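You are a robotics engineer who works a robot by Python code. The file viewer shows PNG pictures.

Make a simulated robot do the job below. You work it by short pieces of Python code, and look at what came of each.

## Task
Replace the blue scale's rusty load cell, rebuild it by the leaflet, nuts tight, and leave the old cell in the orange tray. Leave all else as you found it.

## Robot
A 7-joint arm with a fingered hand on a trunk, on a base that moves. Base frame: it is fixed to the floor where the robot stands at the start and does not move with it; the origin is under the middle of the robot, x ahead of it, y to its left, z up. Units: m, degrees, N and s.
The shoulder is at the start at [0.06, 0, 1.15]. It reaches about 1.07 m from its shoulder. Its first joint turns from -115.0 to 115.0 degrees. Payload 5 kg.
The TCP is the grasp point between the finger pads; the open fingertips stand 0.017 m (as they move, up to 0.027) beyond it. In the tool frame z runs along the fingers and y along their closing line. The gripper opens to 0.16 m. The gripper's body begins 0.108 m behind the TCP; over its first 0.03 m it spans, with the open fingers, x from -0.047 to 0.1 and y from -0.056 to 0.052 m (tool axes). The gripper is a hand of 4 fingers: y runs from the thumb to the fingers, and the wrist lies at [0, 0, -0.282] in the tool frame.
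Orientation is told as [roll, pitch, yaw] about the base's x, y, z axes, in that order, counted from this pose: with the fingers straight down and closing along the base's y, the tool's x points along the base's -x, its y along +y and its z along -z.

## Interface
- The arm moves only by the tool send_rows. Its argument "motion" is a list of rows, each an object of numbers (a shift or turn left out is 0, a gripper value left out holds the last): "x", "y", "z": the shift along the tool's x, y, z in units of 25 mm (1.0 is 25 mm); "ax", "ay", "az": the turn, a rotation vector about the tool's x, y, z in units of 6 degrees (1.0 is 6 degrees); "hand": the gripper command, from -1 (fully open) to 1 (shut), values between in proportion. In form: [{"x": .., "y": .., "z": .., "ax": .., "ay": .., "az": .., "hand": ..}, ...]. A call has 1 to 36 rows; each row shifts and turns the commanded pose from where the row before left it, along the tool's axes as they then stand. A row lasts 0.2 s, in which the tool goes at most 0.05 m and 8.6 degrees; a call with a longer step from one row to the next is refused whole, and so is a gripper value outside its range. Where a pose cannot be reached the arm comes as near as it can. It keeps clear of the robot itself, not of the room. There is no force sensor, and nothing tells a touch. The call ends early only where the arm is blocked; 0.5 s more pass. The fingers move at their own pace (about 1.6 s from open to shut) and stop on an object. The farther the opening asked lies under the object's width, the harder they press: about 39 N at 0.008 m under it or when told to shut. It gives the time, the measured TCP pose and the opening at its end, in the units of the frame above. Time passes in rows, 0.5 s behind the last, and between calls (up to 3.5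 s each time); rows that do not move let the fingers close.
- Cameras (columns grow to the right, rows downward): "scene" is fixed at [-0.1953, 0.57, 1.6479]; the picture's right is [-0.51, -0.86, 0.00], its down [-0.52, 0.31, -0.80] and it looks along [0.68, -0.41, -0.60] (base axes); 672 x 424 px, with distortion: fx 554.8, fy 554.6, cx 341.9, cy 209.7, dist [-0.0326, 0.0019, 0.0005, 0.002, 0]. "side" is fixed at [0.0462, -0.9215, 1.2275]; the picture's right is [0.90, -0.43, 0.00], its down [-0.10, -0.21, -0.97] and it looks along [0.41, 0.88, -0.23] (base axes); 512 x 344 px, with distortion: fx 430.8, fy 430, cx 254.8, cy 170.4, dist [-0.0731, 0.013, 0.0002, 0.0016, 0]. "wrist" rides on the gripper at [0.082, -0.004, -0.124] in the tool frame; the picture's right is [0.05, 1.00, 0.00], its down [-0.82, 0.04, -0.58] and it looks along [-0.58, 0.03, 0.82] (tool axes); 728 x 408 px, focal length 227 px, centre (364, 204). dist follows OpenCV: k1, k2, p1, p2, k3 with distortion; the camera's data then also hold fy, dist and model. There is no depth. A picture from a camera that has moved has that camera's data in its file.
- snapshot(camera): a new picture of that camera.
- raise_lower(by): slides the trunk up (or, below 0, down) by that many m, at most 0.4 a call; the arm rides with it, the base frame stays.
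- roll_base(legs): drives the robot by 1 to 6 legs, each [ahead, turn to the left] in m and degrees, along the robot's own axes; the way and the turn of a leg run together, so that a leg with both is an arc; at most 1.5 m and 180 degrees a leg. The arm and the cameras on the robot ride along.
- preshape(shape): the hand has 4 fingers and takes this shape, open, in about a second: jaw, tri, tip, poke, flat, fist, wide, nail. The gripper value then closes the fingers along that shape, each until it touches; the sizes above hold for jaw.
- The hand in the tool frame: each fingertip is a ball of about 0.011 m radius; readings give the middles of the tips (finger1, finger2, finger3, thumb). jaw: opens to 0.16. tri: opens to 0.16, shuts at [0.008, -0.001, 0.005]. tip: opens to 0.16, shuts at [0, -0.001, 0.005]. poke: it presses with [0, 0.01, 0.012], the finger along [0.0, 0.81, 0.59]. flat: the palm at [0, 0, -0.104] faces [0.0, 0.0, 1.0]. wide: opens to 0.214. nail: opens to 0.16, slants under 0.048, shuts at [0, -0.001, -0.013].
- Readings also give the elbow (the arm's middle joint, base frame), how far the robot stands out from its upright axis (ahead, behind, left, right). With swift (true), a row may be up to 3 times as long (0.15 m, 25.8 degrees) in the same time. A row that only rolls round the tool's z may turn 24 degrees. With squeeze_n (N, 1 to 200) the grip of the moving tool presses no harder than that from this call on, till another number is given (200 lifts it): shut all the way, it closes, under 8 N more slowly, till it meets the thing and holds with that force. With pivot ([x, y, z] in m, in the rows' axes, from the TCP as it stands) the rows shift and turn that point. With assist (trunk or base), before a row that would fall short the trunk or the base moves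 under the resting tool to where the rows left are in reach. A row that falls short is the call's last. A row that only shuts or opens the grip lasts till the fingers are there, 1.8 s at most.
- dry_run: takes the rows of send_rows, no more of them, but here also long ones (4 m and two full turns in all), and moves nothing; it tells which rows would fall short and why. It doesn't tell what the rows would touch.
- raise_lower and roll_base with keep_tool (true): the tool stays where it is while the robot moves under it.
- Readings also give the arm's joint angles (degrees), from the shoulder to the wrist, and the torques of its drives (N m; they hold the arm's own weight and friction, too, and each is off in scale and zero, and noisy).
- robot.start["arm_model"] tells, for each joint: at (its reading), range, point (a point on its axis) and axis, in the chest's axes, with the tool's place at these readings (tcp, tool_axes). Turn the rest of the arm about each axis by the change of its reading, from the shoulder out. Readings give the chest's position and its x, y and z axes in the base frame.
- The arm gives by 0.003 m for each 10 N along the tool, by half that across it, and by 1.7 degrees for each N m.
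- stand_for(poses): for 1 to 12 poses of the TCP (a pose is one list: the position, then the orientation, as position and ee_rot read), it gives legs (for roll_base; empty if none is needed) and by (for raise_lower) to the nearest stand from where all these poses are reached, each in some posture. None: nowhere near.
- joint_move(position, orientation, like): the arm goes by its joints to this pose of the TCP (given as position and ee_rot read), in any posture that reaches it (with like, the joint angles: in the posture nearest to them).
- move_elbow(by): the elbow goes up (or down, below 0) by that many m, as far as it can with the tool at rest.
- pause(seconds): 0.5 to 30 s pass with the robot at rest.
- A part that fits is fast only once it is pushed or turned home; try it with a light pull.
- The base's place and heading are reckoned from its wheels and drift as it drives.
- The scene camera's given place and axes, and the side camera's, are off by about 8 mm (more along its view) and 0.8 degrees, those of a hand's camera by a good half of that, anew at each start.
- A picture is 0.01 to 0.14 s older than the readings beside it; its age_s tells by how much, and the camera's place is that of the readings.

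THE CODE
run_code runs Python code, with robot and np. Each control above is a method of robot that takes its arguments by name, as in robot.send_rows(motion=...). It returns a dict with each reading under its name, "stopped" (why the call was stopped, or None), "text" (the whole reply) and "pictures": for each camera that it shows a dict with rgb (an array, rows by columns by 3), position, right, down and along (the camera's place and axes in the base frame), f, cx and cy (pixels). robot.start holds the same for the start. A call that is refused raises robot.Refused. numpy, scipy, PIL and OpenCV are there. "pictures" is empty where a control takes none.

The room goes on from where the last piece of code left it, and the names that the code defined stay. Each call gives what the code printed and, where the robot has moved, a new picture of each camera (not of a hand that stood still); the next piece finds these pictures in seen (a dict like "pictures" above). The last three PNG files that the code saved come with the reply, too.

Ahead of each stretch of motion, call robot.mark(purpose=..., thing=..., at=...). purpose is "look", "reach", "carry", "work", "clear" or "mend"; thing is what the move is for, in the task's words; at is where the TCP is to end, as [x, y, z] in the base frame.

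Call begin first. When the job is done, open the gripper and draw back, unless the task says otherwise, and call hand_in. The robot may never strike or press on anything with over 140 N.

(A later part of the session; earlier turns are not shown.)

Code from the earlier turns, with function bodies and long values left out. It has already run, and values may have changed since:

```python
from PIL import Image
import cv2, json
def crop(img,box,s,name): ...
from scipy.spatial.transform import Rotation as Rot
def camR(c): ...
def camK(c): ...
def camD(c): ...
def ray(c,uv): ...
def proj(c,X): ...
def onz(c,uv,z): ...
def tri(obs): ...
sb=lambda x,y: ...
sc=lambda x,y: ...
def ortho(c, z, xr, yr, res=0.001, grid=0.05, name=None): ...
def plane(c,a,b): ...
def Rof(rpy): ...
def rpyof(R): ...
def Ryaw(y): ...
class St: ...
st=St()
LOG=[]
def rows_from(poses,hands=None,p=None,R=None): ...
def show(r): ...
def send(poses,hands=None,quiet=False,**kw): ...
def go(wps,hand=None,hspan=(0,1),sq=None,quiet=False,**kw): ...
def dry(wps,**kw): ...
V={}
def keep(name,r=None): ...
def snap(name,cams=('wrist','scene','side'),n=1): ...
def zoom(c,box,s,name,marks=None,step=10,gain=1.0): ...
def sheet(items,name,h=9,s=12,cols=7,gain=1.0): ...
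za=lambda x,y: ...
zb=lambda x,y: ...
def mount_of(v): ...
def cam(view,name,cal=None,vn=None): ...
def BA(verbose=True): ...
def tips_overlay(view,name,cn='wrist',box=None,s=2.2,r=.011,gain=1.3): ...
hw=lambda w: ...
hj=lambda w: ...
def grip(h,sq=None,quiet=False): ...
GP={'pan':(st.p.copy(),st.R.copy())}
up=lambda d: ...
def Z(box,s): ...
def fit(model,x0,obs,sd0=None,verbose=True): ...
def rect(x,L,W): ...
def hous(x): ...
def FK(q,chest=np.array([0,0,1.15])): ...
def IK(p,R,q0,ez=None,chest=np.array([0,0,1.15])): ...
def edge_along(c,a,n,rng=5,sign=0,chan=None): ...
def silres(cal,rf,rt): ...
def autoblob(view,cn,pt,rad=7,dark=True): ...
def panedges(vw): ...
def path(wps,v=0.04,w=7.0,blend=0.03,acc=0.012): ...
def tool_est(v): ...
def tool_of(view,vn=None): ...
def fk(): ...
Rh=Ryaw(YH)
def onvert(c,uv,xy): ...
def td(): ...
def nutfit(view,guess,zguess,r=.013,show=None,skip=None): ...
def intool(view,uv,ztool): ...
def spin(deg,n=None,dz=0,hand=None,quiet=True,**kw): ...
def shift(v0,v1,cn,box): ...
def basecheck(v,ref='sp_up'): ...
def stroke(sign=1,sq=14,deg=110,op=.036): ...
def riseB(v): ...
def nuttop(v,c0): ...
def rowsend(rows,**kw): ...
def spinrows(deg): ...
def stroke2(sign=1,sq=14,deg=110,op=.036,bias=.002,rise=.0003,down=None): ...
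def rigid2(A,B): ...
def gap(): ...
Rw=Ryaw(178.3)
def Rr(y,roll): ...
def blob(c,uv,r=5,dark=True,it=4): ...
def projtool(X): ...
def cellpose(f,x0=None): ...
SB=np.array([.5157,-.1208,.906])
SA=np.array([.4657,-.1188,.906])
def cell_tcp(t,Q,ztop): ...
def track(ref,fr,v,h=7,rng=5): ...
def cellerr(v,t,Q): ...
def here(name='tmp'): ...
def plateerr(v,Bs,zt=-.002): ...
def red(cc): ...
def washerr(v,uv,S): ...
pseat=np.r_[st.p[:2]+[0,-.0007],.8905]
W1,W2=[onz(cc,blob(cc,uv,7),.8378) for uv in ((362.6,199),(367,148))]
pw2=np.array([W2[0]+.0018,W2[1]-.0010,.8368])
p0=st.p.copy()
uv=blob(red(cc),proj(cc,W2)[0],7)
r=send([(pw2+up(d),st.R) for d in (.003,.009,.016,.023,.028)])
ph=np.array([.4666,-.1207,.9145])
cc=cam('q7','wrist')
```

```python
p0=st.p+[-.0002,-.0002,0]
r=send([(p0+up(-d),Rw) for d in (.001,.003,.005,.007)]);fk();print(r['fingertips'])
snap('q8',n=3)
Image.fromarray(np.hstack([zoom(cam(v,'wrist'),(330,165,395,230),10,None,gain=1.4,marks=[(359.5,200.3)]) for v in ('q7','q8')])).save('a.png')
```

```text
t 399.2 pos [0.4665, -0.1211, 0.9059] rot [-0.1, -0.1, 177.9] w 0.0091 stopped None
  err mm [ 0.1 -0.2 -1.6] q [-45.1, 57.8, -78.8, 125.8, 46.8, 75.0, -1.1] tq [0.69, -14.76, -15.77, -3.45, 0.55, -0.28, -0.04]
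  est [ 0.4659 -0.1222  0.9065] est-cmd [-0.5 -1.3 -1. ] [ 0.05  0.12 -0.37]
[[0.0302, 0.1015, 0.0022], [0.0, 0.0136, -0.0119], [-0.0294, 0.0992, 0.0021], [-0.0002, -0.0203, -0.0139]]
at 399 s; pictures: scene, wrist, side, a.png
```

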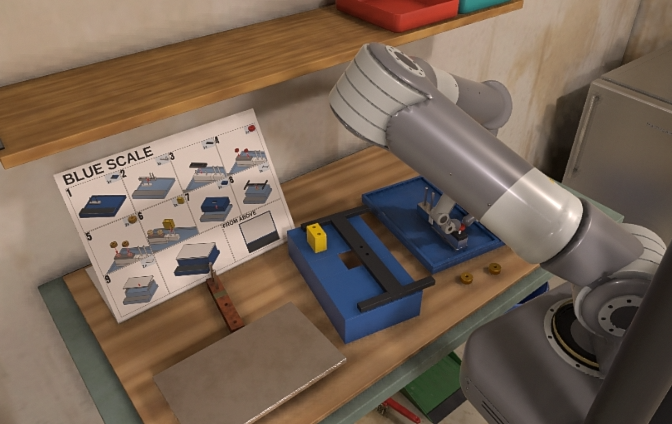

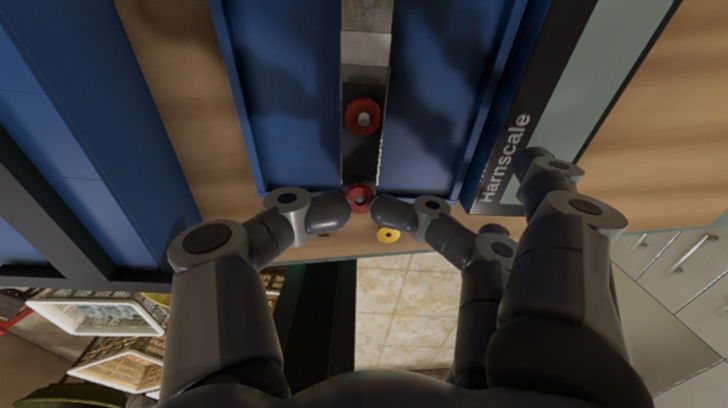

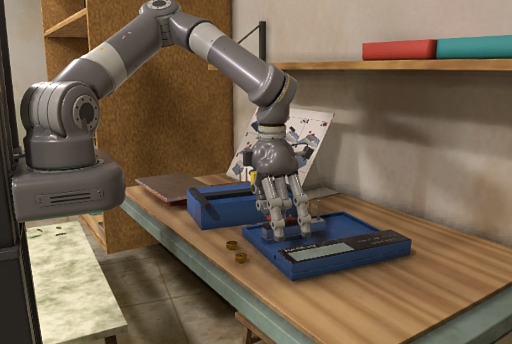

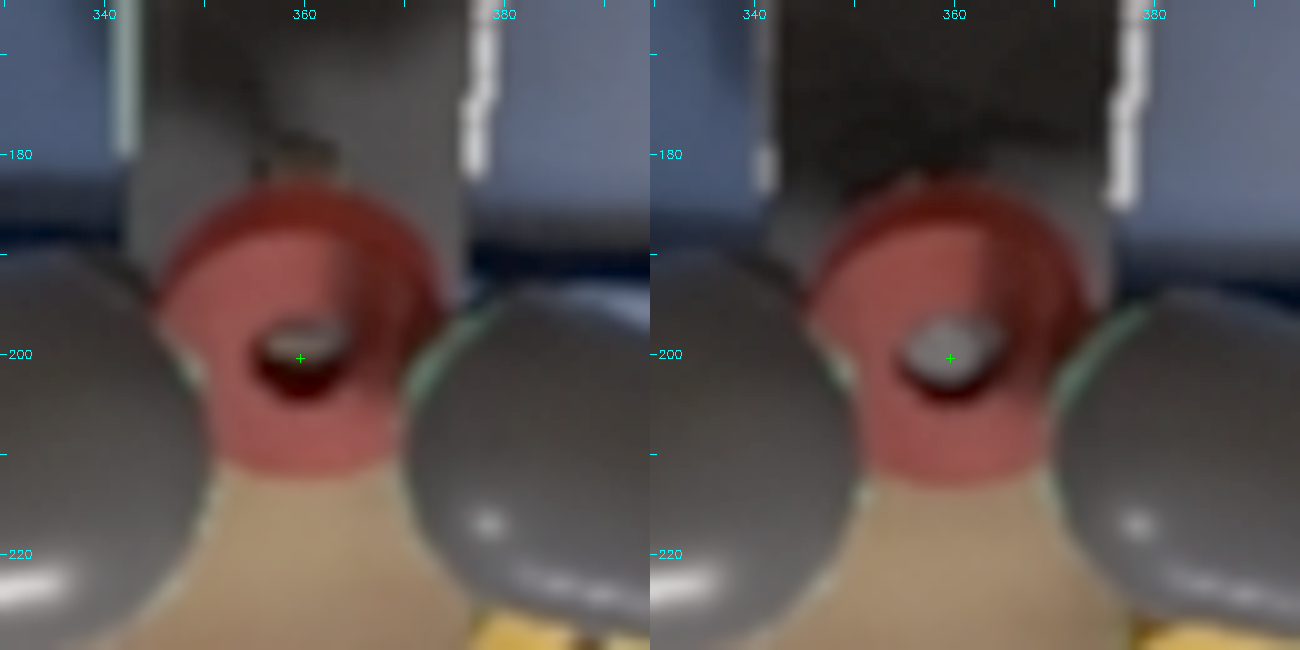

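```python
pseat=np.r_[st.p[:2]+[.0002,0],.8905]
go([(pseat,Rw,.004)]);fk()
grip(hj(.031),quiet=True)
snap('q9',n=3)
Image.fromarray(np.vstack([zoom(V[v]['pics']['side'],(255,205,315,235),18,None,gain=1.5) for v in ('w0','q9')])).save('b.png')
print({k:(np.round(v[0],4),rpyof(v[1]).round(1)) if isinstance(v,tuple) and len(v)==2 else v for k,v in GP.items()})
NP_=[]
for X in ((.3785,-.152,.846),(.385,-.081,.846)):
    ob=[]
    for v,cn,r in (('p4','wrist',5),('p5','wrist',5),('p6','wrist',5),('q4','wrist',4),('w4','wrist',4),('n1','wrist',5),('n2','wrist',5),('n0','wrist',4.5),('n6','wrist',4),('q6','scene',2),('p0','side',1.8)):
        cc=red(cam(v,cn));uv=proj(cc,X)[0]
        if 10<uv[0]<720 and 10<uv[1]<398: ob.append((v,cc,blob(cc,uv,r)))
    Xn,e=tri([o[1:] for o in ob]);NP_.append(Xn);print(Xn,e)
    sheet([(v,cam(v,'wrist' if cc['rgb'].shape[1]==728 else ('scene' if cc['rgb'].shape[1]==672 else 'side')),uv) for v,cc,uv in ob],'n%d.png'%len(NP_),cols=6,h=16,s=7,gain=1.3)
for i,r in enumerate(LOG):
    if r.get('position') and r['position'][0]<.4 and abs(r['position'][1]+.12)<.06 and r['position'][2]<.87: print(i,r['clock'],r['position'],r['ee_rot'],r['gripper_width'],r['fingertips'],r['joint torques'])
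```

```text
t 400.4 pos [0.4656, -0.1226, 0.8919] rot [-0.1, 0.1, 178.2] w 0.0113 stopped None
  err mm [-1.  -1.7  1.4] q [-44.4, 59.3, -77.4, 126.0, 49.4, 74.5, -2.2] tq [0.86, -13.58, -11.04, -2.46, 0.45, -0.15, -0.09]
  est [ 0.4652 -0.1217  0.8923] est-cmd [-1.4 -0.8  1.8] [ 0.09 -0.07 -0.19]
{'pan': (array([ 0.5815, -0.1247,  0.9345]), array([ 0. ,  0. , -3.9])), 'panT': (array([0.386 , 0.401 , 0.8665]), array([ 2.6,  0. , 98. ])), 'housing': (array([ 0.579 , -0.127 ,  0.9075]), array([  0. ,   0. , 175.9])), 'housingT': (array([0.505 , 0.13  , 0.8945]), array([  8.3,   0. , 175.9])), 'spacer': (array([ 0.5781, -0.1272,  0.9215]), array([  0.,   0., 176.])), 'spacerT': (array([0.575 , 0.166 , 0.9372]), array([  0.,   0., 176.])), 'washA': (array([ 0.4668, -0.1182,  0.8938]), array([  0. ,   0. , 178.3])), 'old': (array([ 0.529 , -0.1208,  0.8818]), array([  0. ,   0. , 177.6])), 'oldpark': (array([0.57 , 0.378, 0.852]), array([  0. ,   0. , 177.6])), 'new': (array([ 0.5016, -0.3968,  0.8535]), array([ 0.,  0., 23.]))}
[ 0.3777 -0.1511  0.8455] [0.0004, 0.0003, 0.0004, 0.0002, 0.0008, 0.0009, 0.0007, 0.0004, 0.0014, 0.0004]
[ 0.386  -0.0798  0.8455] [0.0028, 0.0004, 0.0005, 0.0002, 0.0013, 0.0008, 0.0013, 0.0018, 0.0011]
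65 175.0 [0.3784, -0.1545, 0.8526] [-0.2, 0.0, 176.1] 0.0213 [[0.0297, 0.0944, 0.0046], [0.0005, 0.0185, 0.0061], [-0.0297, 0.0939, 0.0046], [0.0006, -0.0228, 0.0033]] [1.89, -13.36, -12.4, -2.84, 0.02, -0.3, -0.17]
66 175.6 [0.3789, -0.1539, 0.8512] [-0.2, 0.1, 176.0] 0.0217 [[0.0297, 0.0944, 0.0046], [0.0005, 0.0185, 0.0061], [-0.0297, 0.0939, 0.0046], [0.0006, -0.0228, 0.0033]] [1.16, -12.8, -10.1, -2.44, 0.26, -0.38, -0.18]
67 177.1 [0.3788, -0.1531, 0.8496] [-0.4, 0.1, 176.0] 0.0401 [[0.0295, 0.1206, -0.0112], [0.0001, 0.0255, 0.0038], [-0.0294, 0.1229, -0.0126], [-0.0001, -0.0332, 0.0033]] [1.87, -12.53, -11.98, -1.92, 0.08, -1.2, -0.09]
91 270.3 [0.3845, -0.0803, 0.8515] [0.1, -0.3, 175.9] 0.0207 [[0.0296, 0.0948, 0.0048], [0.0, 0.0203, 0.0058], [-0.0299, 0.0981, 0.0035], [0.0005, -0.0227, 0.0038]] [0.72, -13.77, -14.26, -1.47, 0.03, -0.35, -0.1]
92 271.8 [0.3844, -0.08, 0.852] [0.1, -0.2, 175.9] 0.0375 [[0.031, 0.1231, -0.0134], [-0.0003, 0.0288, 0.0069], [-0.0295, 0.1197, -0.0102], [0.0007, -0.0319, 0.0036]] [0.99, -13.44, -13.91, -1.65, -0.01, -0.18, -0.07]
at 402 s; pictures: scene, wrist, side, b.png, n1.png, n2.png
```

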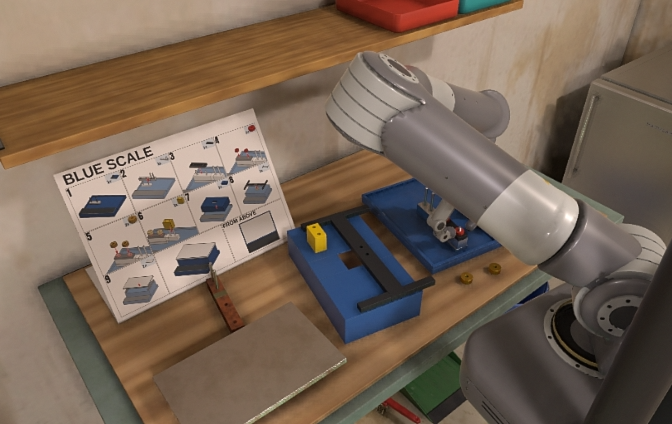

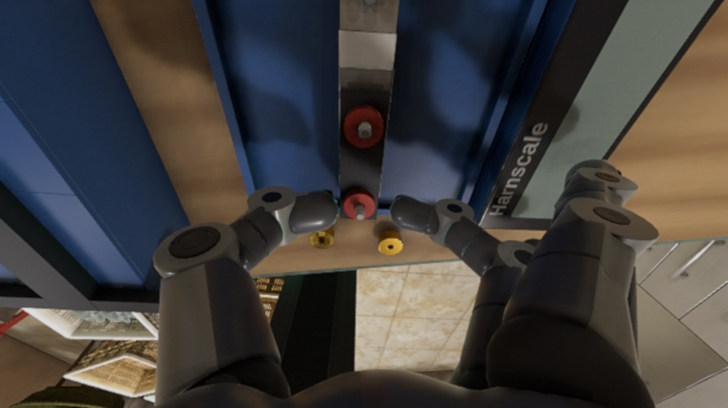

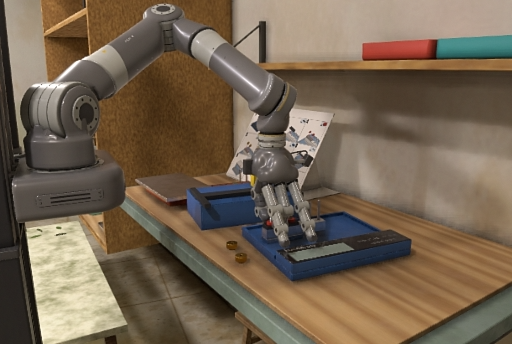

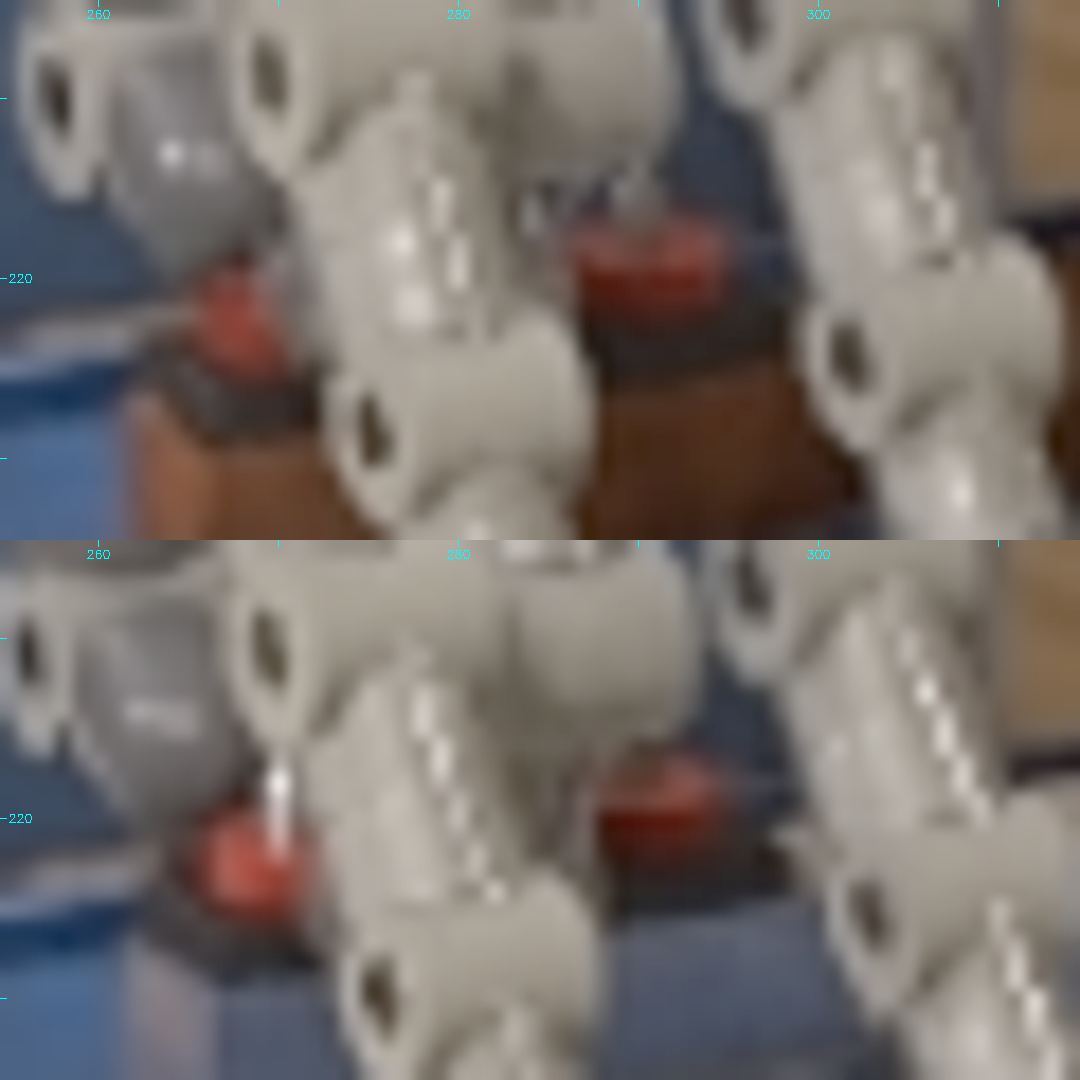

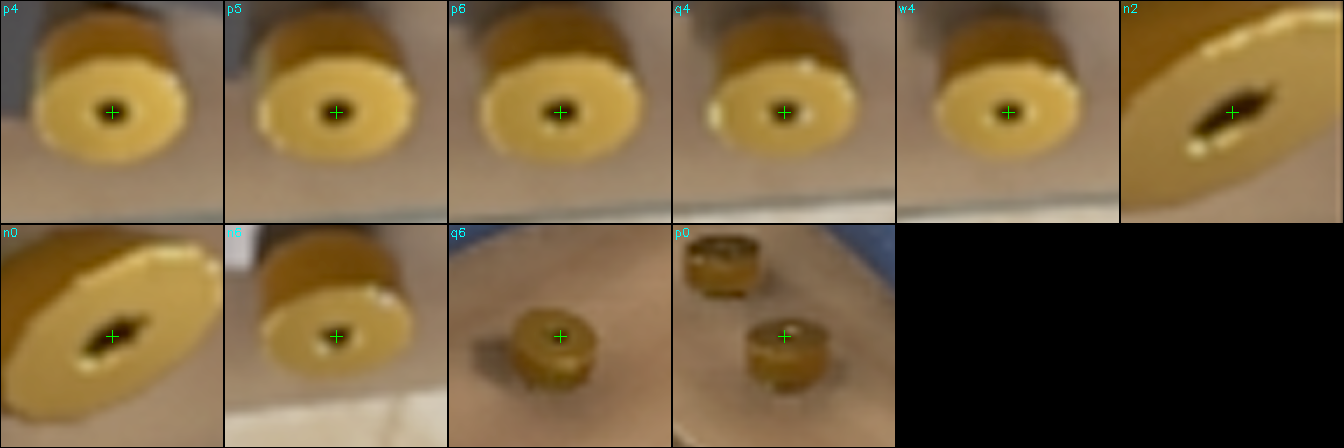

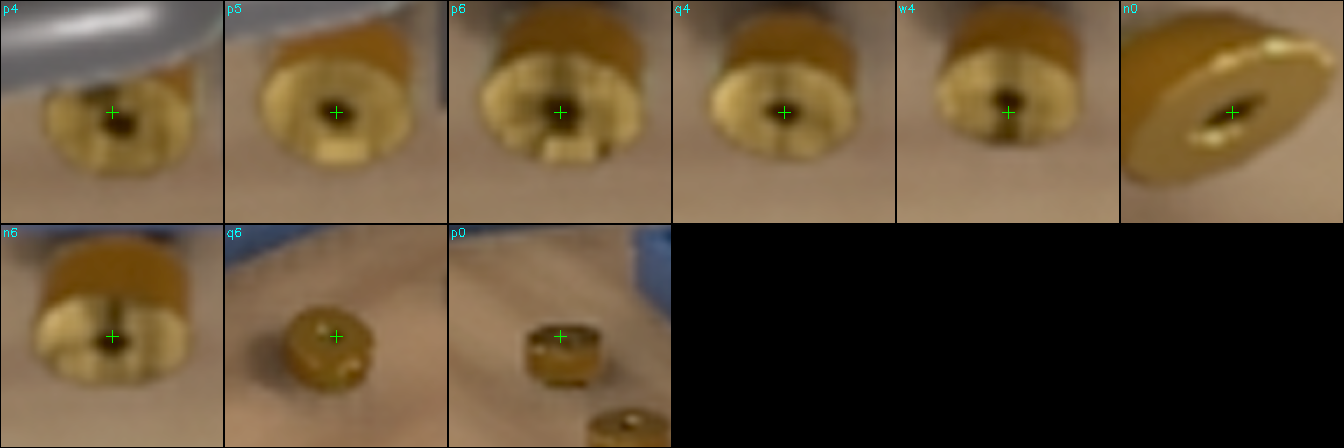

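```python
pnB=np.array([.3785,-.1517,.8515])
robot.mark(purpose='reach',thing='first brass nut',at=pnB.tolist())
p0=st.p.copy()
go([(p0+up(.038),Rw,.02),(pnB+up(.075),Rh,.025)],v=.03);fk()
r=robot.preshape(shape='tip');st.last=r;st.hand=-1;LOG.append(r)
snap('t0',n=2)
go([(pnB+up(.03),Rh,.006),(pnB+up(.006),Rh,.007)],hand=hj(.038),hspan=(0,.45),sq=14);fk();print(st.last['fingertips'])
snap('t1',n=2)
ob=[]
for v in ('t0','t1'):
    cc=red(cam(v,'wrist'));uv=blob(cc,proj(cc,NP_[0])[0],6);ob.append((cc,uv));print(v,uv,onz(cc,uv,.8465))
print(tri(ob))
tips_overlay('t1','a.png',box=(280,140,450,260),s=6)
tips_overlay('t1','b.png',cn='side',box=(205,215,285,280),s=13)
Image.fromarray(np.vstack([zoom(V[v]['pics']['side'],(255,205,315,235),18,None,gain=1.5) for v in ('w2','t0')])).save('c.png')
```

```text
t 403.9 pos [0.3753, -0.1518, 0.9241] rot [0.0, 0.2, 175.9] w 0.0317 stopped None
  err mm [-3.2 -0.1 -2.4] q [-45.9, 52.2, -85.9, 137.9, 45.5, 71.0, -9.6] tq [0.9, -11.5, -12.95, -3.76, 0.02, -0.14, 0.0]
  est [ 0.3752 -0.1519  0.9237] est-cmd [-3.3 -0.2 -2.8] [-0.06 -0.21 -0.01]
t 407.7 pos [0.3786, -0.1531, 0.8564] rot [0.1, 0.1, 175.9] w 0.0397 stopped None
  err mm [ 0.1 -1.4 -1.1] q [-39.1, 57.9, -74.3, 138.1, 59.3, 66.4, -14.7] tq [0.74, -13.05, -13.72, -2.05, 0.11, -0.39, -0.2]
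  est [ 0.3778 -0.1534  0.8562] est-cmd [-0.7 -1.7 -1.3] [-0.12 -0.12 -0.07]
[[0.0302, 0.1212, -0.0109], [0.0002, 0.0266, 0.0057], [-0.0303, 0.121, -0.0112], [-0.0005, -0.0345, 0.0036]]
t0 [362.6327 151.6361] [ 0.3778 -0.151   0.8465]
t1 [361.0606 190.6702] [ 0.3788 -0.1511  0.8465]
(array([ 0.3759, -0.151 ,  0.8417]), [0.0, 0.0])
at 408 s; pictures: scene, wrist, side, a.png, b.png, c.png
```

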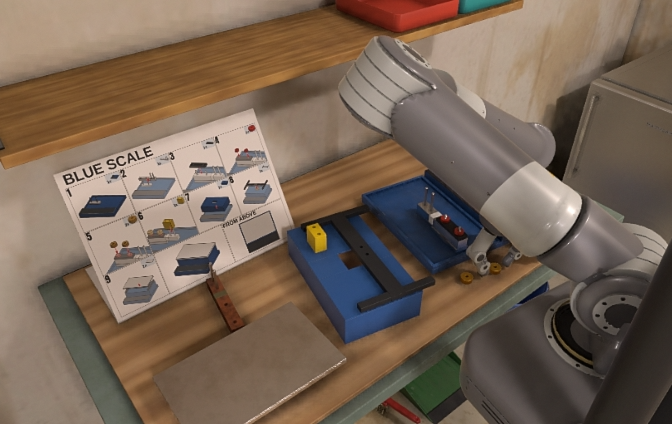

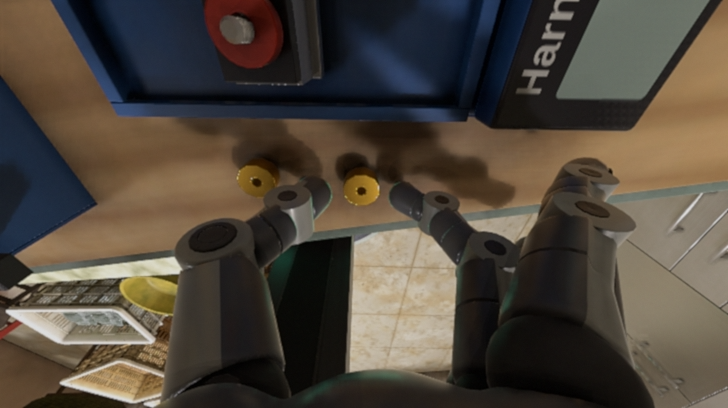

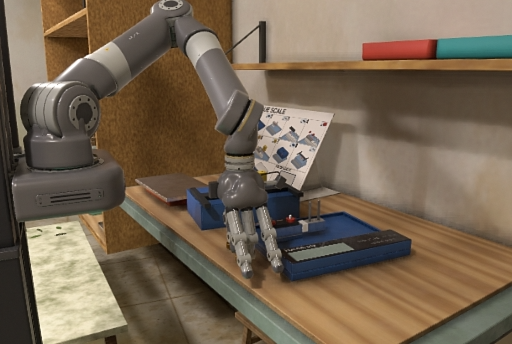

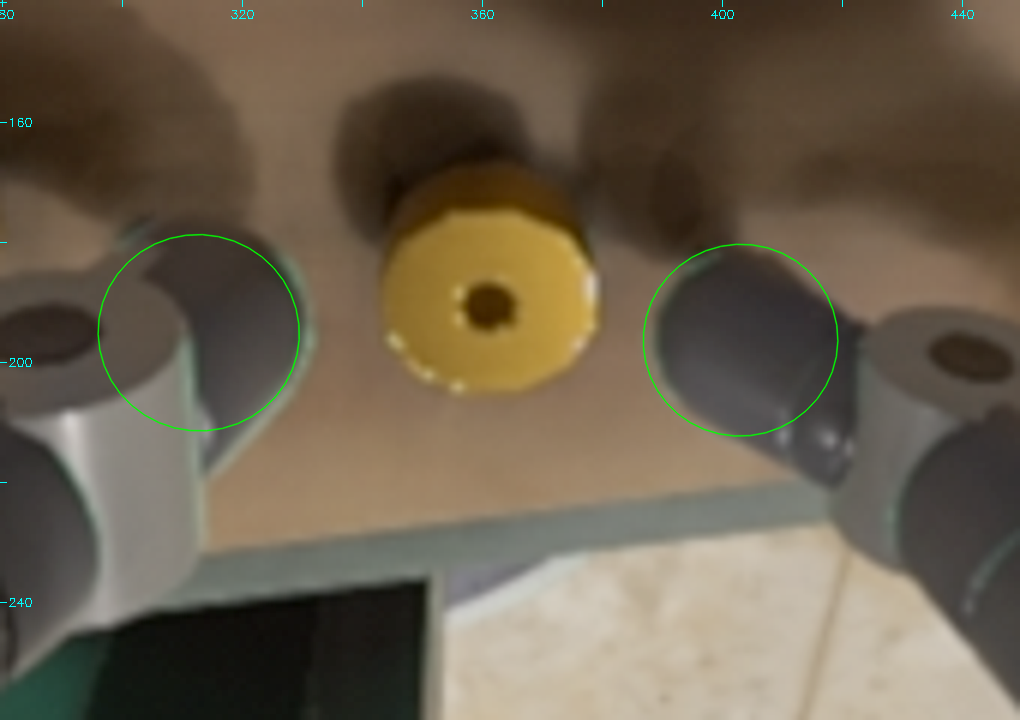

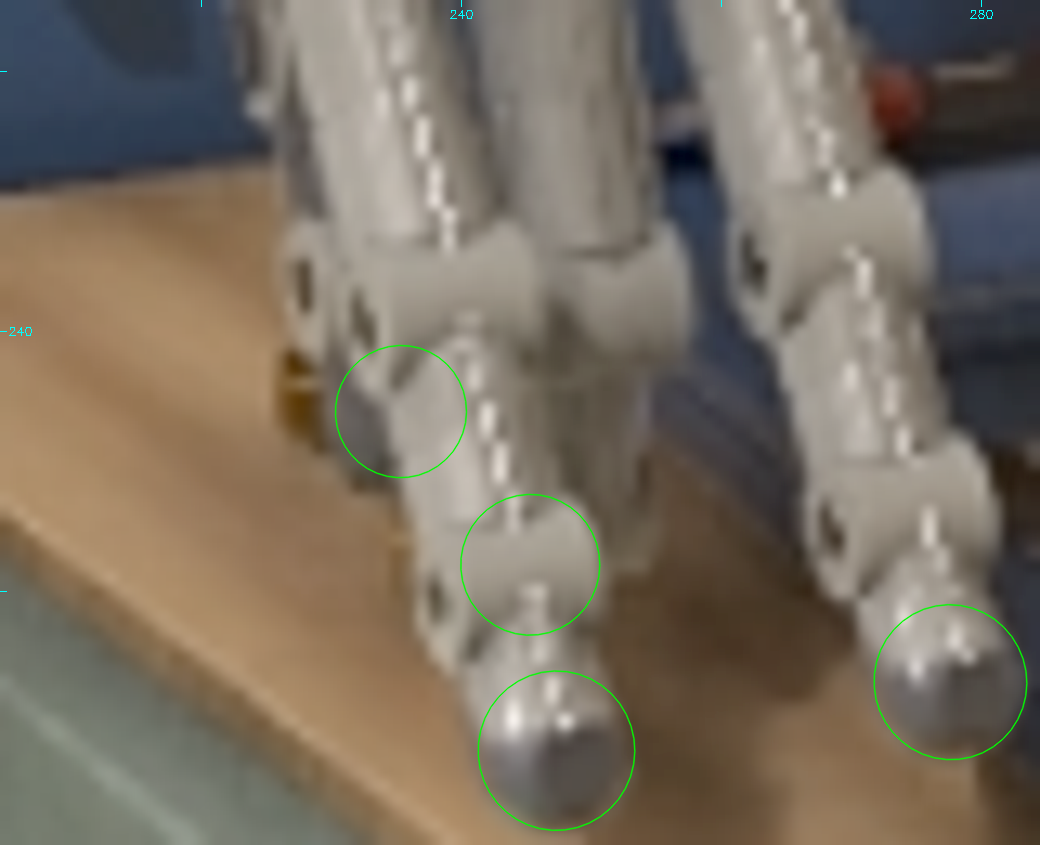

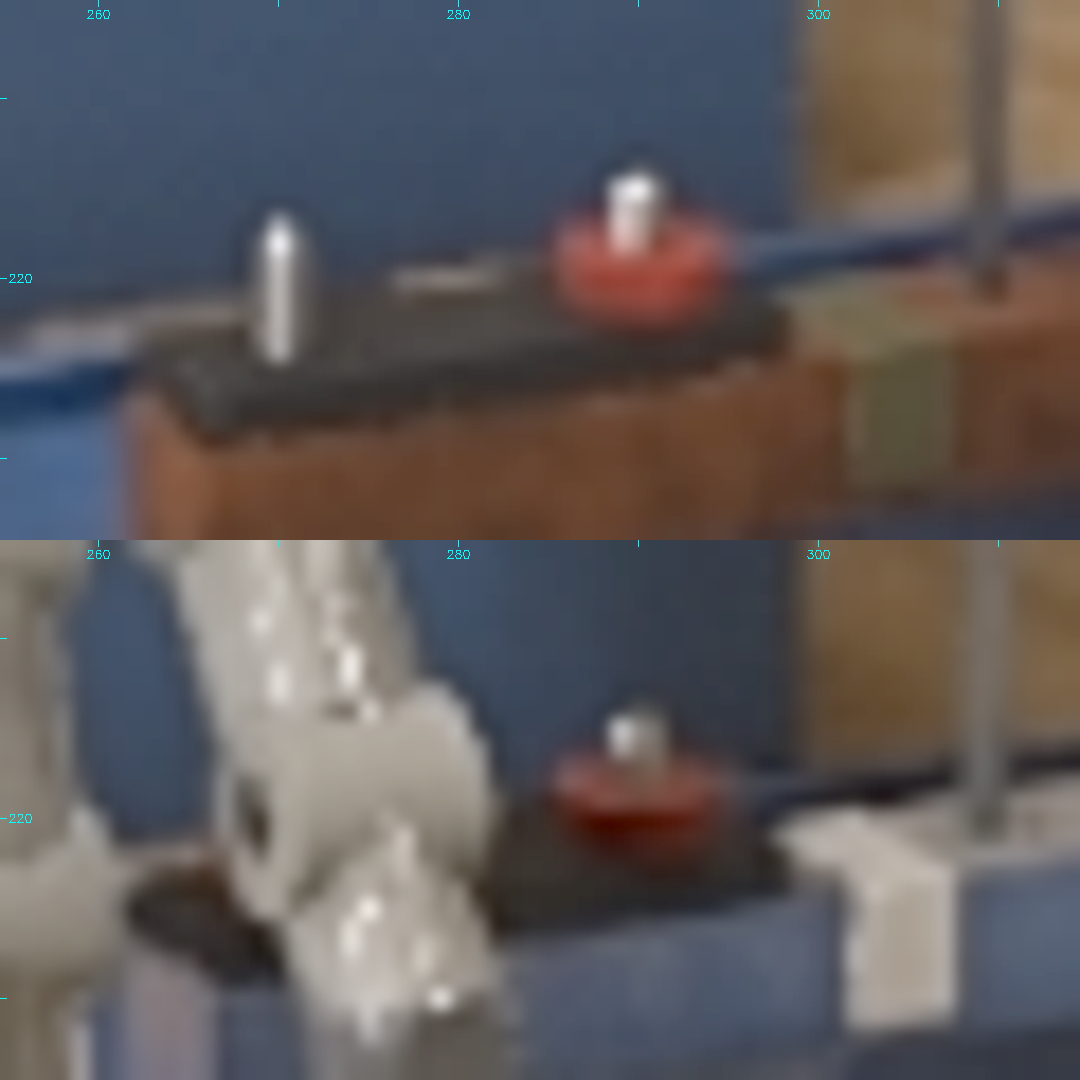

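```python
p1=st.p+[0,.001,-.0072]
go([(p1,Rh,.003)]);fk()
snap('t2',cams=('wrist',),n=2)
grip(1,14);fk()
snap('t3',cams=('wrist',),n=2)
robot.mark(purpose='carry',thing='first brass nut',at=[.516,-.122,.916])
r=send([(p1+up(d),st.R) for d in (.002,.006,.012,.02,.026)]);print(r['fingertips'],gap());fk()
snap('t4',n=3)
Image.fromarray(np.hstack([zoom(cam(v,'wrist'),(332,165,390,225),8,None,gain=1.2) for v in ('t2','t3','t4')])).save('a.png')
zoom(V['t4']['pics']['scene'],(465,230,525,285),15,'b.png',gain=1.4)
```

```text
t 408.6 pos [0.378, -0.1514, 0.8496] rot [0.0, 0.2, 175.9] w 0.0391 stopped None
  err mm [-0.5 -0.7 -0.7] q [-38.8, 58.3, -73.2, 138.3, 60.7, 66.0, -15.2] tq [1.0, -12.9, -11.12, -1.59, 0.21, -0.48, -0.04]
  est [ 0.3771 -0.1512  0.8496] est-cmd [-1.4 -0.5 -0.7] [ 0.01 -0.19 -0.05]
t 409.3 pos [0.3763, -0.1501, 0.8506] rot [-0.2, 0.2, 175.9] w 0.0303 stopped None
  err mm [-2.2  0.6  0.3] q [-38.7, 58.2, -73.2, 138.3, 60.5, 66.2, -15.3] tq [1.58, -12.2, -12.61, -2.42, -0.04, -1.42, -0.12]
  tips [[0.0298, 0.1218, -0.013], [0.0001, 0.0239, 0.0061], [-0.0299, 0.1198, -0.0118], [0.0001, -0.0285, 0.0043]]
  est [ 0.3761 -0.1502  0.8502] est-cmd [-2.4  0.5 -0.1] [ 0.23 -0.19 -0.04]
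t 411.2 pos [0.3784, -0.1505, 0.874] rot [0.1, 0.2, 176.0] w 0.0202 stopped None
  err mm [-0.1  0.2 -2.3] q [-41.0, 56.0, -77.1, 138.3, 55.7, 67.1, -12.9] tq [1.29, -12.86, -13.4, -2.51, -0.05, -0.12, -0.02]
[[0.0306, 0.1066, -0.0006], [0.0005, 0.0183, 0.0061], [-0.0293, 0.1043, 0.0007], [0.0, -0.0236, 0.0036]] 0.0193
  est [ 0.3777 -0.151   0.8737] est-cmd [-0.8 -0.3 -2.6] [-0.1  -0.18 -0.01]
at 411 s; pictures: scene, wrist, side, a.png, b.png
```

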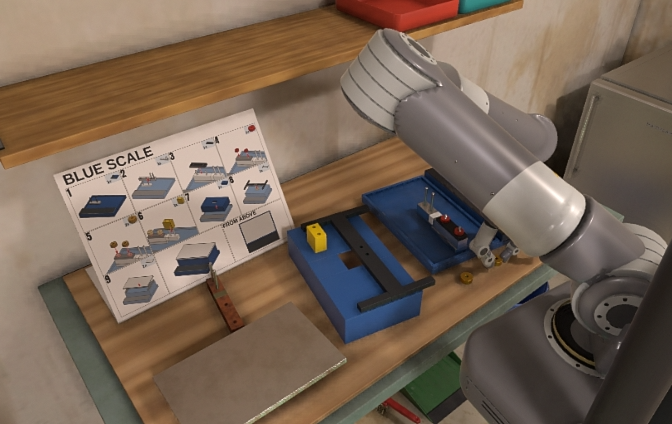

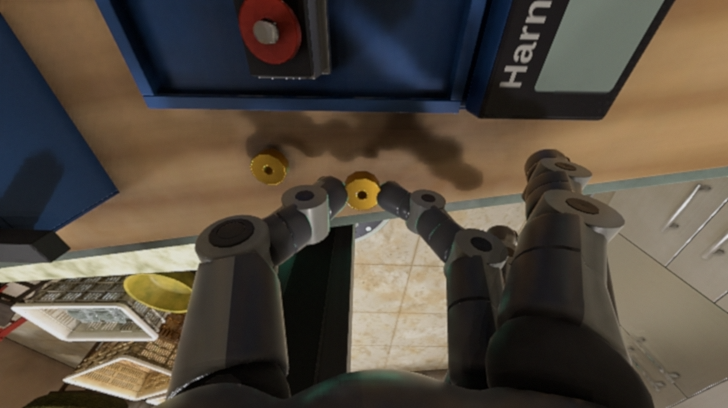

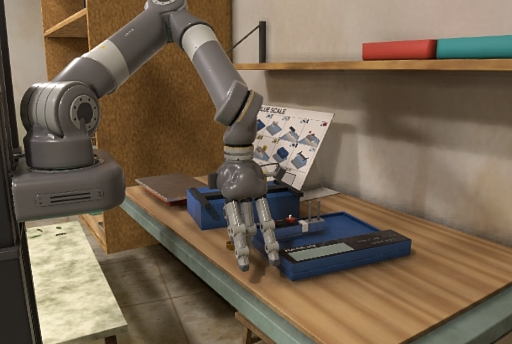

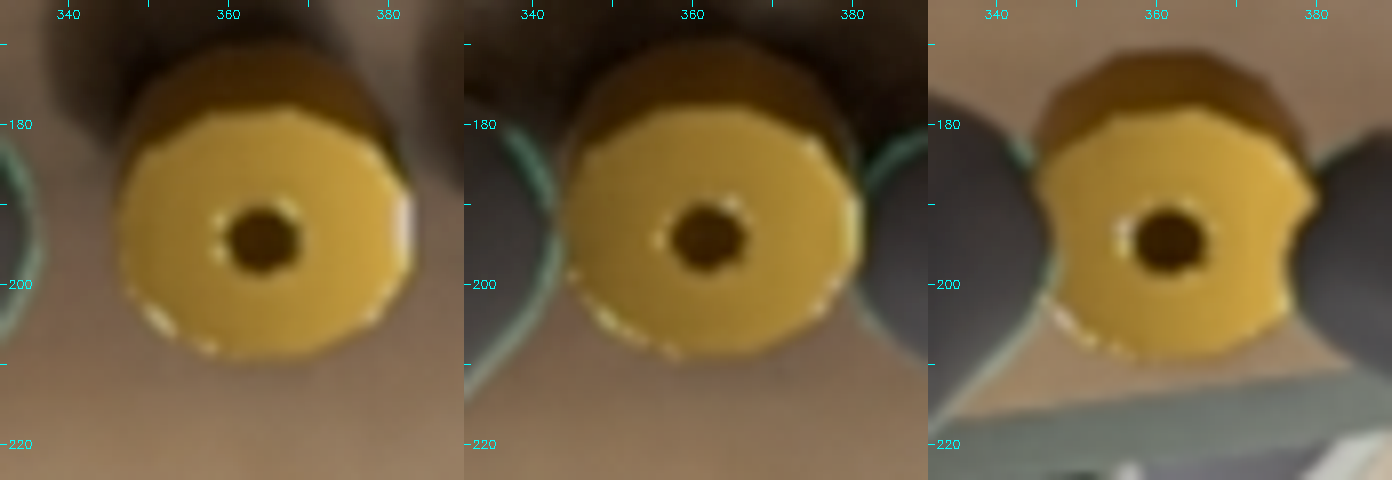

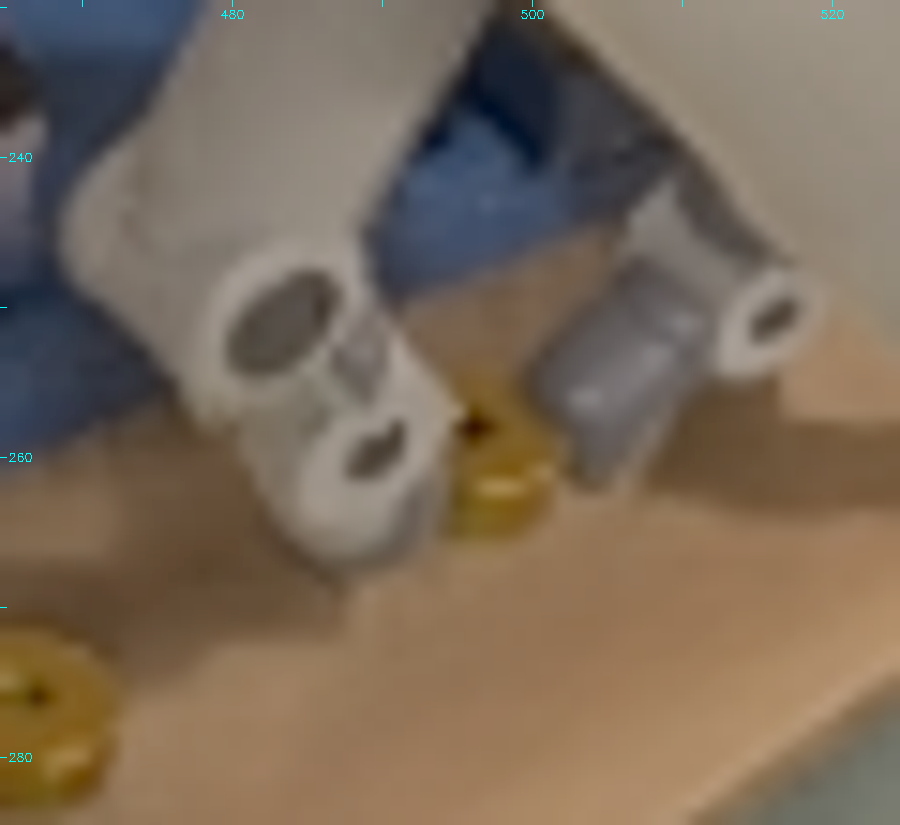

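```python
def nutmodel(x,r=.0125,h=.012):
    Rm=Rot.from_rotvec([x[3],x[4],0]).as_matrix();a=x[5]+np.arange(12)*np.pi/6
    T=np.c_[r*np.cos(a),r*np.sin(a),np.zeros(12)];return x[:3]+T@Rm.T,x[:3]+(T+[0,0,h])@Rm.T,Rm
def nutshow(v,x,box=(332,165,390,225),s=10,**k):
    im=zoom(cam(v,'wrist'),box,s,None,gain=1.2);T,Bm,Rm=nutmodel(x,**k)
    for P,col in ((T,(0,255,0)),(Bm,(0,255,255))):
        uv=projtool(P);cv2.polylines(im,[np.round(((uv+.5-box[:2])*s-.5)*16).astype('i4')],True,col,1,cv2.LINE_AA,4)
    return im
def profile(v,col):
    im=V[v]['pics']['wrist']['rgb'].astype('f')[:,col-2:col+3].mean(1)
    return im
for v,col in (('t1',361),('t2',364),('t4',361)):
    pr=profile(v,col);print(v);print(' rows',list(range(164,182)));print(' R',pr[164:182,0].round().astype(int));print(' B',pr[164:182,2].round().astype(int));print(' rows 202.. B',pr[202:214,2].round().astype(int))
    print(' hole',blob(red(cam(v,'wrist')),(col,194 if v!='t1' else 190),6))
x2=np.r_[intool('t2',blob(red(cam('t2','wrist')),(364,194),6),.0035),0,0,np.radians(15)]
x4=np.r_[intool('t4',blob(red(cam('t4','wrist')),(361,194),6),.0035),0,0,np.radians(15)];print(x2,x4)
Image.fromarray(np.hstack([nutshow('t2',x2),nutshow('t4',x4)])).save('a.png')
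print([k for k in V])
```

```text
t1
 rows [164, 165, 166, 167, 168, 169, 170, 171, 172, 173, 174, 175, 176, 177, 178, 179, 180, 181]
 R [ 17  16  21  33  41  43  46  48  49  50  65 105 140 146 144 144 144 145]
 B [ 3  2  3  7  7  3  2  3  2  0  1 21 40 38 34 34 34 34]
 rows 202.. B [36 40 46 47 57 64 67 69 70 71 72 73]
 hole [361.0606 190.6702]
t2
 rows [164, 165, 166, 167, 168, 169, 170, 171, 172, 173, 174, 175, 176, 177, 178, 179, 180, 181]
 R [ 30  25  20  16  15  19  28  39  43  45  47  50  51  54  80 121 146 150]
 B [11  9  6  4  2  2  4  6  4  2  2  2  1  0  7 30 41 38]
 rows 202.. B [36 35 35 36 36 38 43 47 51 58 65 66]
 hole [364.2493 194.6233]
t4
 rows [164, 165, 166, 167, 168, 169, 170, 171, 172, 173, 174, 175, 176, 177, 178, 179, 180, 181]
 R [123 123 122 121 120 121 112  81  63  66  68  69  68  68  87 127 154 159]
 B [74 74 73 71 71 72 64 31  7  5  5  5  3  0  6 30 43 41]
 rows 202.. B [39 39 39 39 39 40 45 53 63 76 85 90]
 hole [361.6511 194.764 ]
[ 0.0016 -0.      0.0035  0.      0.      0.2618] [ 0.0014 -0.0018  0.0035  0.      0.      0.2618]
['a1', 'a2', 's0', 'a3', 'pan_grip', 'pan_up', 'pan_grip2', 'pan_up2', 'pan_rel', 'pan_grip3', 'pan_up3', 'pan_grip4', 'pan_up4', 'pan_l', 'pan_grip5', 'pan_up5', 'pan_up6', 'pan_up7', 'pan_t0', 'pan_t1', 'pan_t2', 'h0', 'h1', 'h_grip', 'h_up', 'h2', 'h_grip2', 'h_up2', 'h_grip3', 'h_up3', 'h_p0', 'h_p1', 'h_p2', 'i0', 'sp0', 'sp_grip', 'sp_up', 'sp_p', 'sp_p2', 'nB0', 'nB1', 'nB2', 'nB3', 'nB4', 'nB5', 'nB6', 'nB7', 'nB8', 'nB9', 'nB10', 'nB11', 'nB12', 'nB13', 'nB14', 'nB15', 'nB16', 'nB_p0', 'nB_p1', 'nB_p2', 'nA0', 'nA1', 'm0', 'm1', 'm2', 'm3', 'm4', 'nA2', 'nA3', 'nA4', 'nA5', 'nA6', 'nA7', 'nA8', 'nA9', 'nA10', 'nA11', 'nA12', 'nA13', 'nA14', 'nA_u', 'nA_p1', 'nA_p2', 'w0', 'w1', 'w2', 'w3', 'w4', 'w5', 'w6',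 'w7', 'c0', 'c1', 'c2', 'c3', 'c4', 'n0', 'n1', 'n2', 'n3', 'tmp', 'n4', 'n5', 'n6', 'p0', 'p1', 'p2', 'p3', 'p4', 'p5', 'p6', 'q0', 'q0b', 'p7', 'p8', 'p9', 'q1', 'q2', 'q3', 'q4', 'q5', 'q6', 'q7', 'q8', 'q9', 't0', 't1', 't2', 't3', 't4']
at 411 s; pictures: a.png
```

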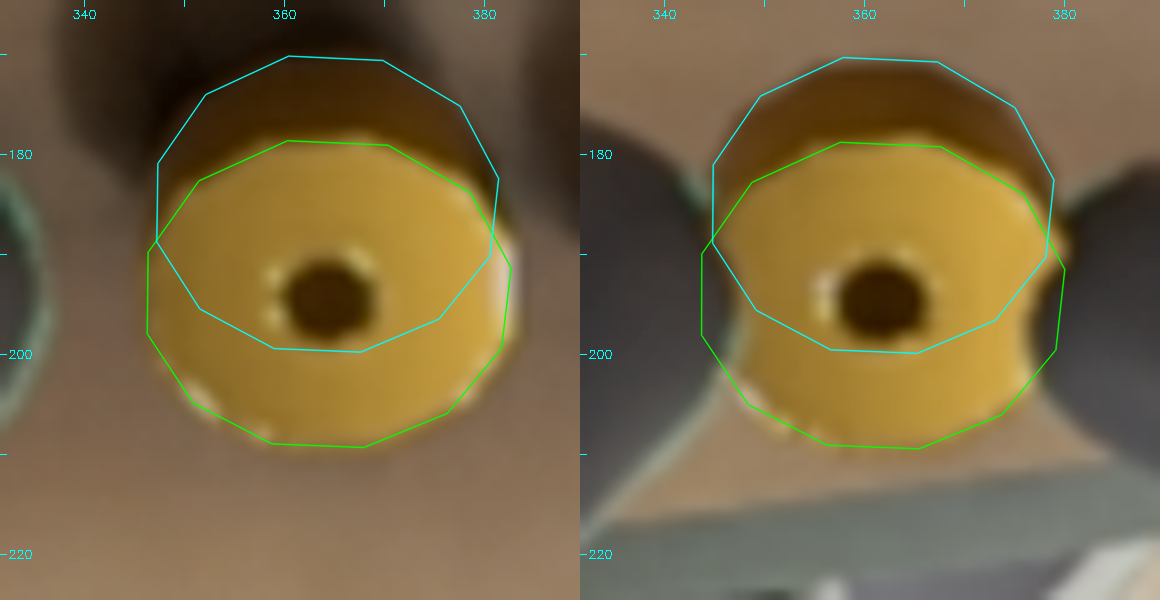

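```python
for v in ['nB%d'%i for i in (1,2,3,5,8,12,14,15,16)]+['nA%d'%i for i in (2,3,4,6,9,12,13,14)]:
    p,R=tool_of(v);print(v,'cmd',V[v]['pc'].round(4),'est-cmd',((p-V[v]['pc'])*1000).round(1),'yaw',(rpyof(R)[2]%360).round(0),'gap',(V[v]['tips'][1,1]-V[v]['tips'][3,1]-.0226).round(4),V[v]['tips'][1].round(4),V[v]['tips'][3].round(4))
Rt=Ryaw(180);NT=np.array([.001,-.0018,.004])
def nuterr(v,S,nt=None):
    nt=NT if nt is None else nt;p,R=tool_of(v);X=p+R@(nt+[0,0,.015]);print('   bore bottom - stud top mm',((X-S)*1000).round(1));return X-S
ph=np.r_[(SB-Rt@NT)[:2],.929]+[.0006,.001,.001]
go([(p1+up(.085),Rh,.025),(ph+[-.02,0,.03],Rt,.03),(ph+up(.012),Rt,.012),(ph,Rt,.005)],v=.035);fk();print(st.last['fingertips'])
snap('t5',n=3);nuterr('t5',SB);cc=cam('t5','wrist');print(blob(red(cc),(361,194),6))
Image.fromarray(np.hstack([nutshow('t4',x4),nutshow('t5',x4)])).save('a.png')
zoom(V['t5']['pics']['side'],(255,195,315,240),18,'b.png',gain=1.5)
zoom(V['t5']['pics']['scene'],(420,190,475,250),16,'c.png',gain=1.5)
```

```text
nB1 cmd [ 0.5166 -0.1213  0.912 ] est-cmd [-1.6 -0.7 -1.2] yaw 121.0 gap 0.0182 [-0.0004  0.0178  0.0051] [ 0.0004 -0.023   0.0029]
nB2 cmd [ 0.5166 -0.1213  0.912 ] est-cmd [-0.  -2.3 -1.5] yaw 231.0 gap 0.0185 [0.0003 0.0197 0.0058] [-0.0001 -0.0214  0.0029]
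nB3 cmd [ 0.5166 -0.1213  0.912 ] est-cmd [-0.5 -1.3 -0.9] yaw 232.0 gap 0.0194 [0.0004 0.02   0.0062] [ 0.0003 -0.022   0.0032]
nB5 cmd [ 0.5166 -0.1213  0.915 ] est-cmd [ 0.8 -1.  -2.3] yaw 231.0 gap 0.0201 [-0.0002  0.0199  0.0054] [-0.0006 -0.0228  0.0041]
nB8 cmd [ 0.5166 -0.1213  0.9156] est-cmd [-0.  -0.9 -2. ] yaw 231.0 gap 0.0192 [-0.0002  0.0199  0.0054] [ 0.0005 -0.0219  0.0044]
nB12 cmd [ 0.5166 -0.1213  0.9178] est-cmd [ 0.4 -0.9 -1.5] yaw 232.0 gap 0.0197 [-0.0011  0.0201  0.006 ] [-0.0002 -0.0222  0.0029]
nB14 cmd [ 0.5166 -0.1213  0.9184] est-cmd [ 0.1 -1.  -2.2] yaw 231.0 gap 0.02 [-0.0011  0.0201  0.006 ] [ 0.     -0.0225  0.0037]
nB15 cmd [ 0.5166 -0.1213  0.9187] est-cmd [-0.3 -1.4 -0.7] yaw 231.0 gap 0.0197 [-0.0011  0.0201  0.006 ] [ 0.0002 -0.0222  0.0021]
nB16 cmd [ 0.5166 -0.1213  0.919 ] est-cmd [-0.  -1.2 -0.8] yaw 231.0 gap 0.0187 [0.0005 0.0185 0.0061] [ 0.0006 -0.0228  0.0033]
nA2 cmd [ 0.4657 -0.1182  0.9135] est-cmd [ 0.1 -2.  -2. ] yaw 234.0 gap 0.0203 [-0.0001  0.0202  0.0059] [-0.0001 -0.0227  0.0034]
nA3 cmd [ 0.4657 -0.1182  0.9138] est-cmd [ 0.5 -1.5 -1.1] yaw 233.0 gap 0.021 [0.0001 0.0209 0.0052] [-0.0001 -0.0227  0.004 ]
nA4 cmd [ 0.4657 -0.1182  0.9141] est-cmd [ 0.3 -2.8 -2.5] yaw 233.0 gap 0.0179 [-0.0005  0.0187  0.0061] [ 0.0004 -0.0218  0.0026]
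nA6 cmd [ 0.4657 -0.1182  0.9147] est-cmd [-1.  -2.2 -1.8] yaw 234.0 gap 0.0198 [0.0006 0.02   0.0064] [-0.0003 -0.0224  0.0047]
nA9 cmd [ 0.4657 -0.1182  0.9156] est-cmd [ 0.2 -1.2 -1.9] yaw 233.0 gap 0.0218 [0.0004 0.0208 0.0069] [-0.0001 -0.0236  0.0041]
nA12 cmd [ 0.4657 -0.1182  0.9165] est-cmd [-1.  -1.7 -1.2] yaw 233.0 gap 0.02 [0.     0.0203 0.0058] [ 0.0001 -0.0223  0.0044]
nA13 cmd [ 0.4657 -0.1182  0.9168] est-cmd [-0.5 -1.8 -1.8] yaw 233.0 gap 0.02 [0.     0.0203 0.0058] [ 0.0002 -0.0223  0.0032]
nA14 cmd [ 0.4657 -0.1182  0.9171] est-cmd [ 0.2 -1.8 -1. ] yaw 233.0 gap 0.0204 [0.     0.0203 0.0058] [ 0.0005 -0.0227  0.0038]
t 414.2 pos [0.5144, -0.1231, 0.9303] rot [-0.1, -0.3, 179.7] w 0.0202 stopped None
  err mm [-0.9 -1.5  0.3] q [-42.9, 58.4, -78.8, 116.8, 41.9, 79.8, 2.0] tq [0.31, -16.01, -17.86, -3.52, 0.02, -0.25, -0.16]
  est [ 0.5141 -0.1232  0.9294] est-cmd [-1.2 -1.6 -0.6] [ 0.03  0.24 -0.26]
[[0.0295, 0.0952, 0.0048], [0.0005, 0.0183, 0.0061], [-0.0298, 0.1009, 0.0031], [0.0, -0.0236, 0.0036]]
   bore bottom - stud top mm [-0.4 -0.6  4.4]
[361.6428 194.714 ]
at 414 s; pictures: scene, wrist, side, a.png, b.png, c.png
```

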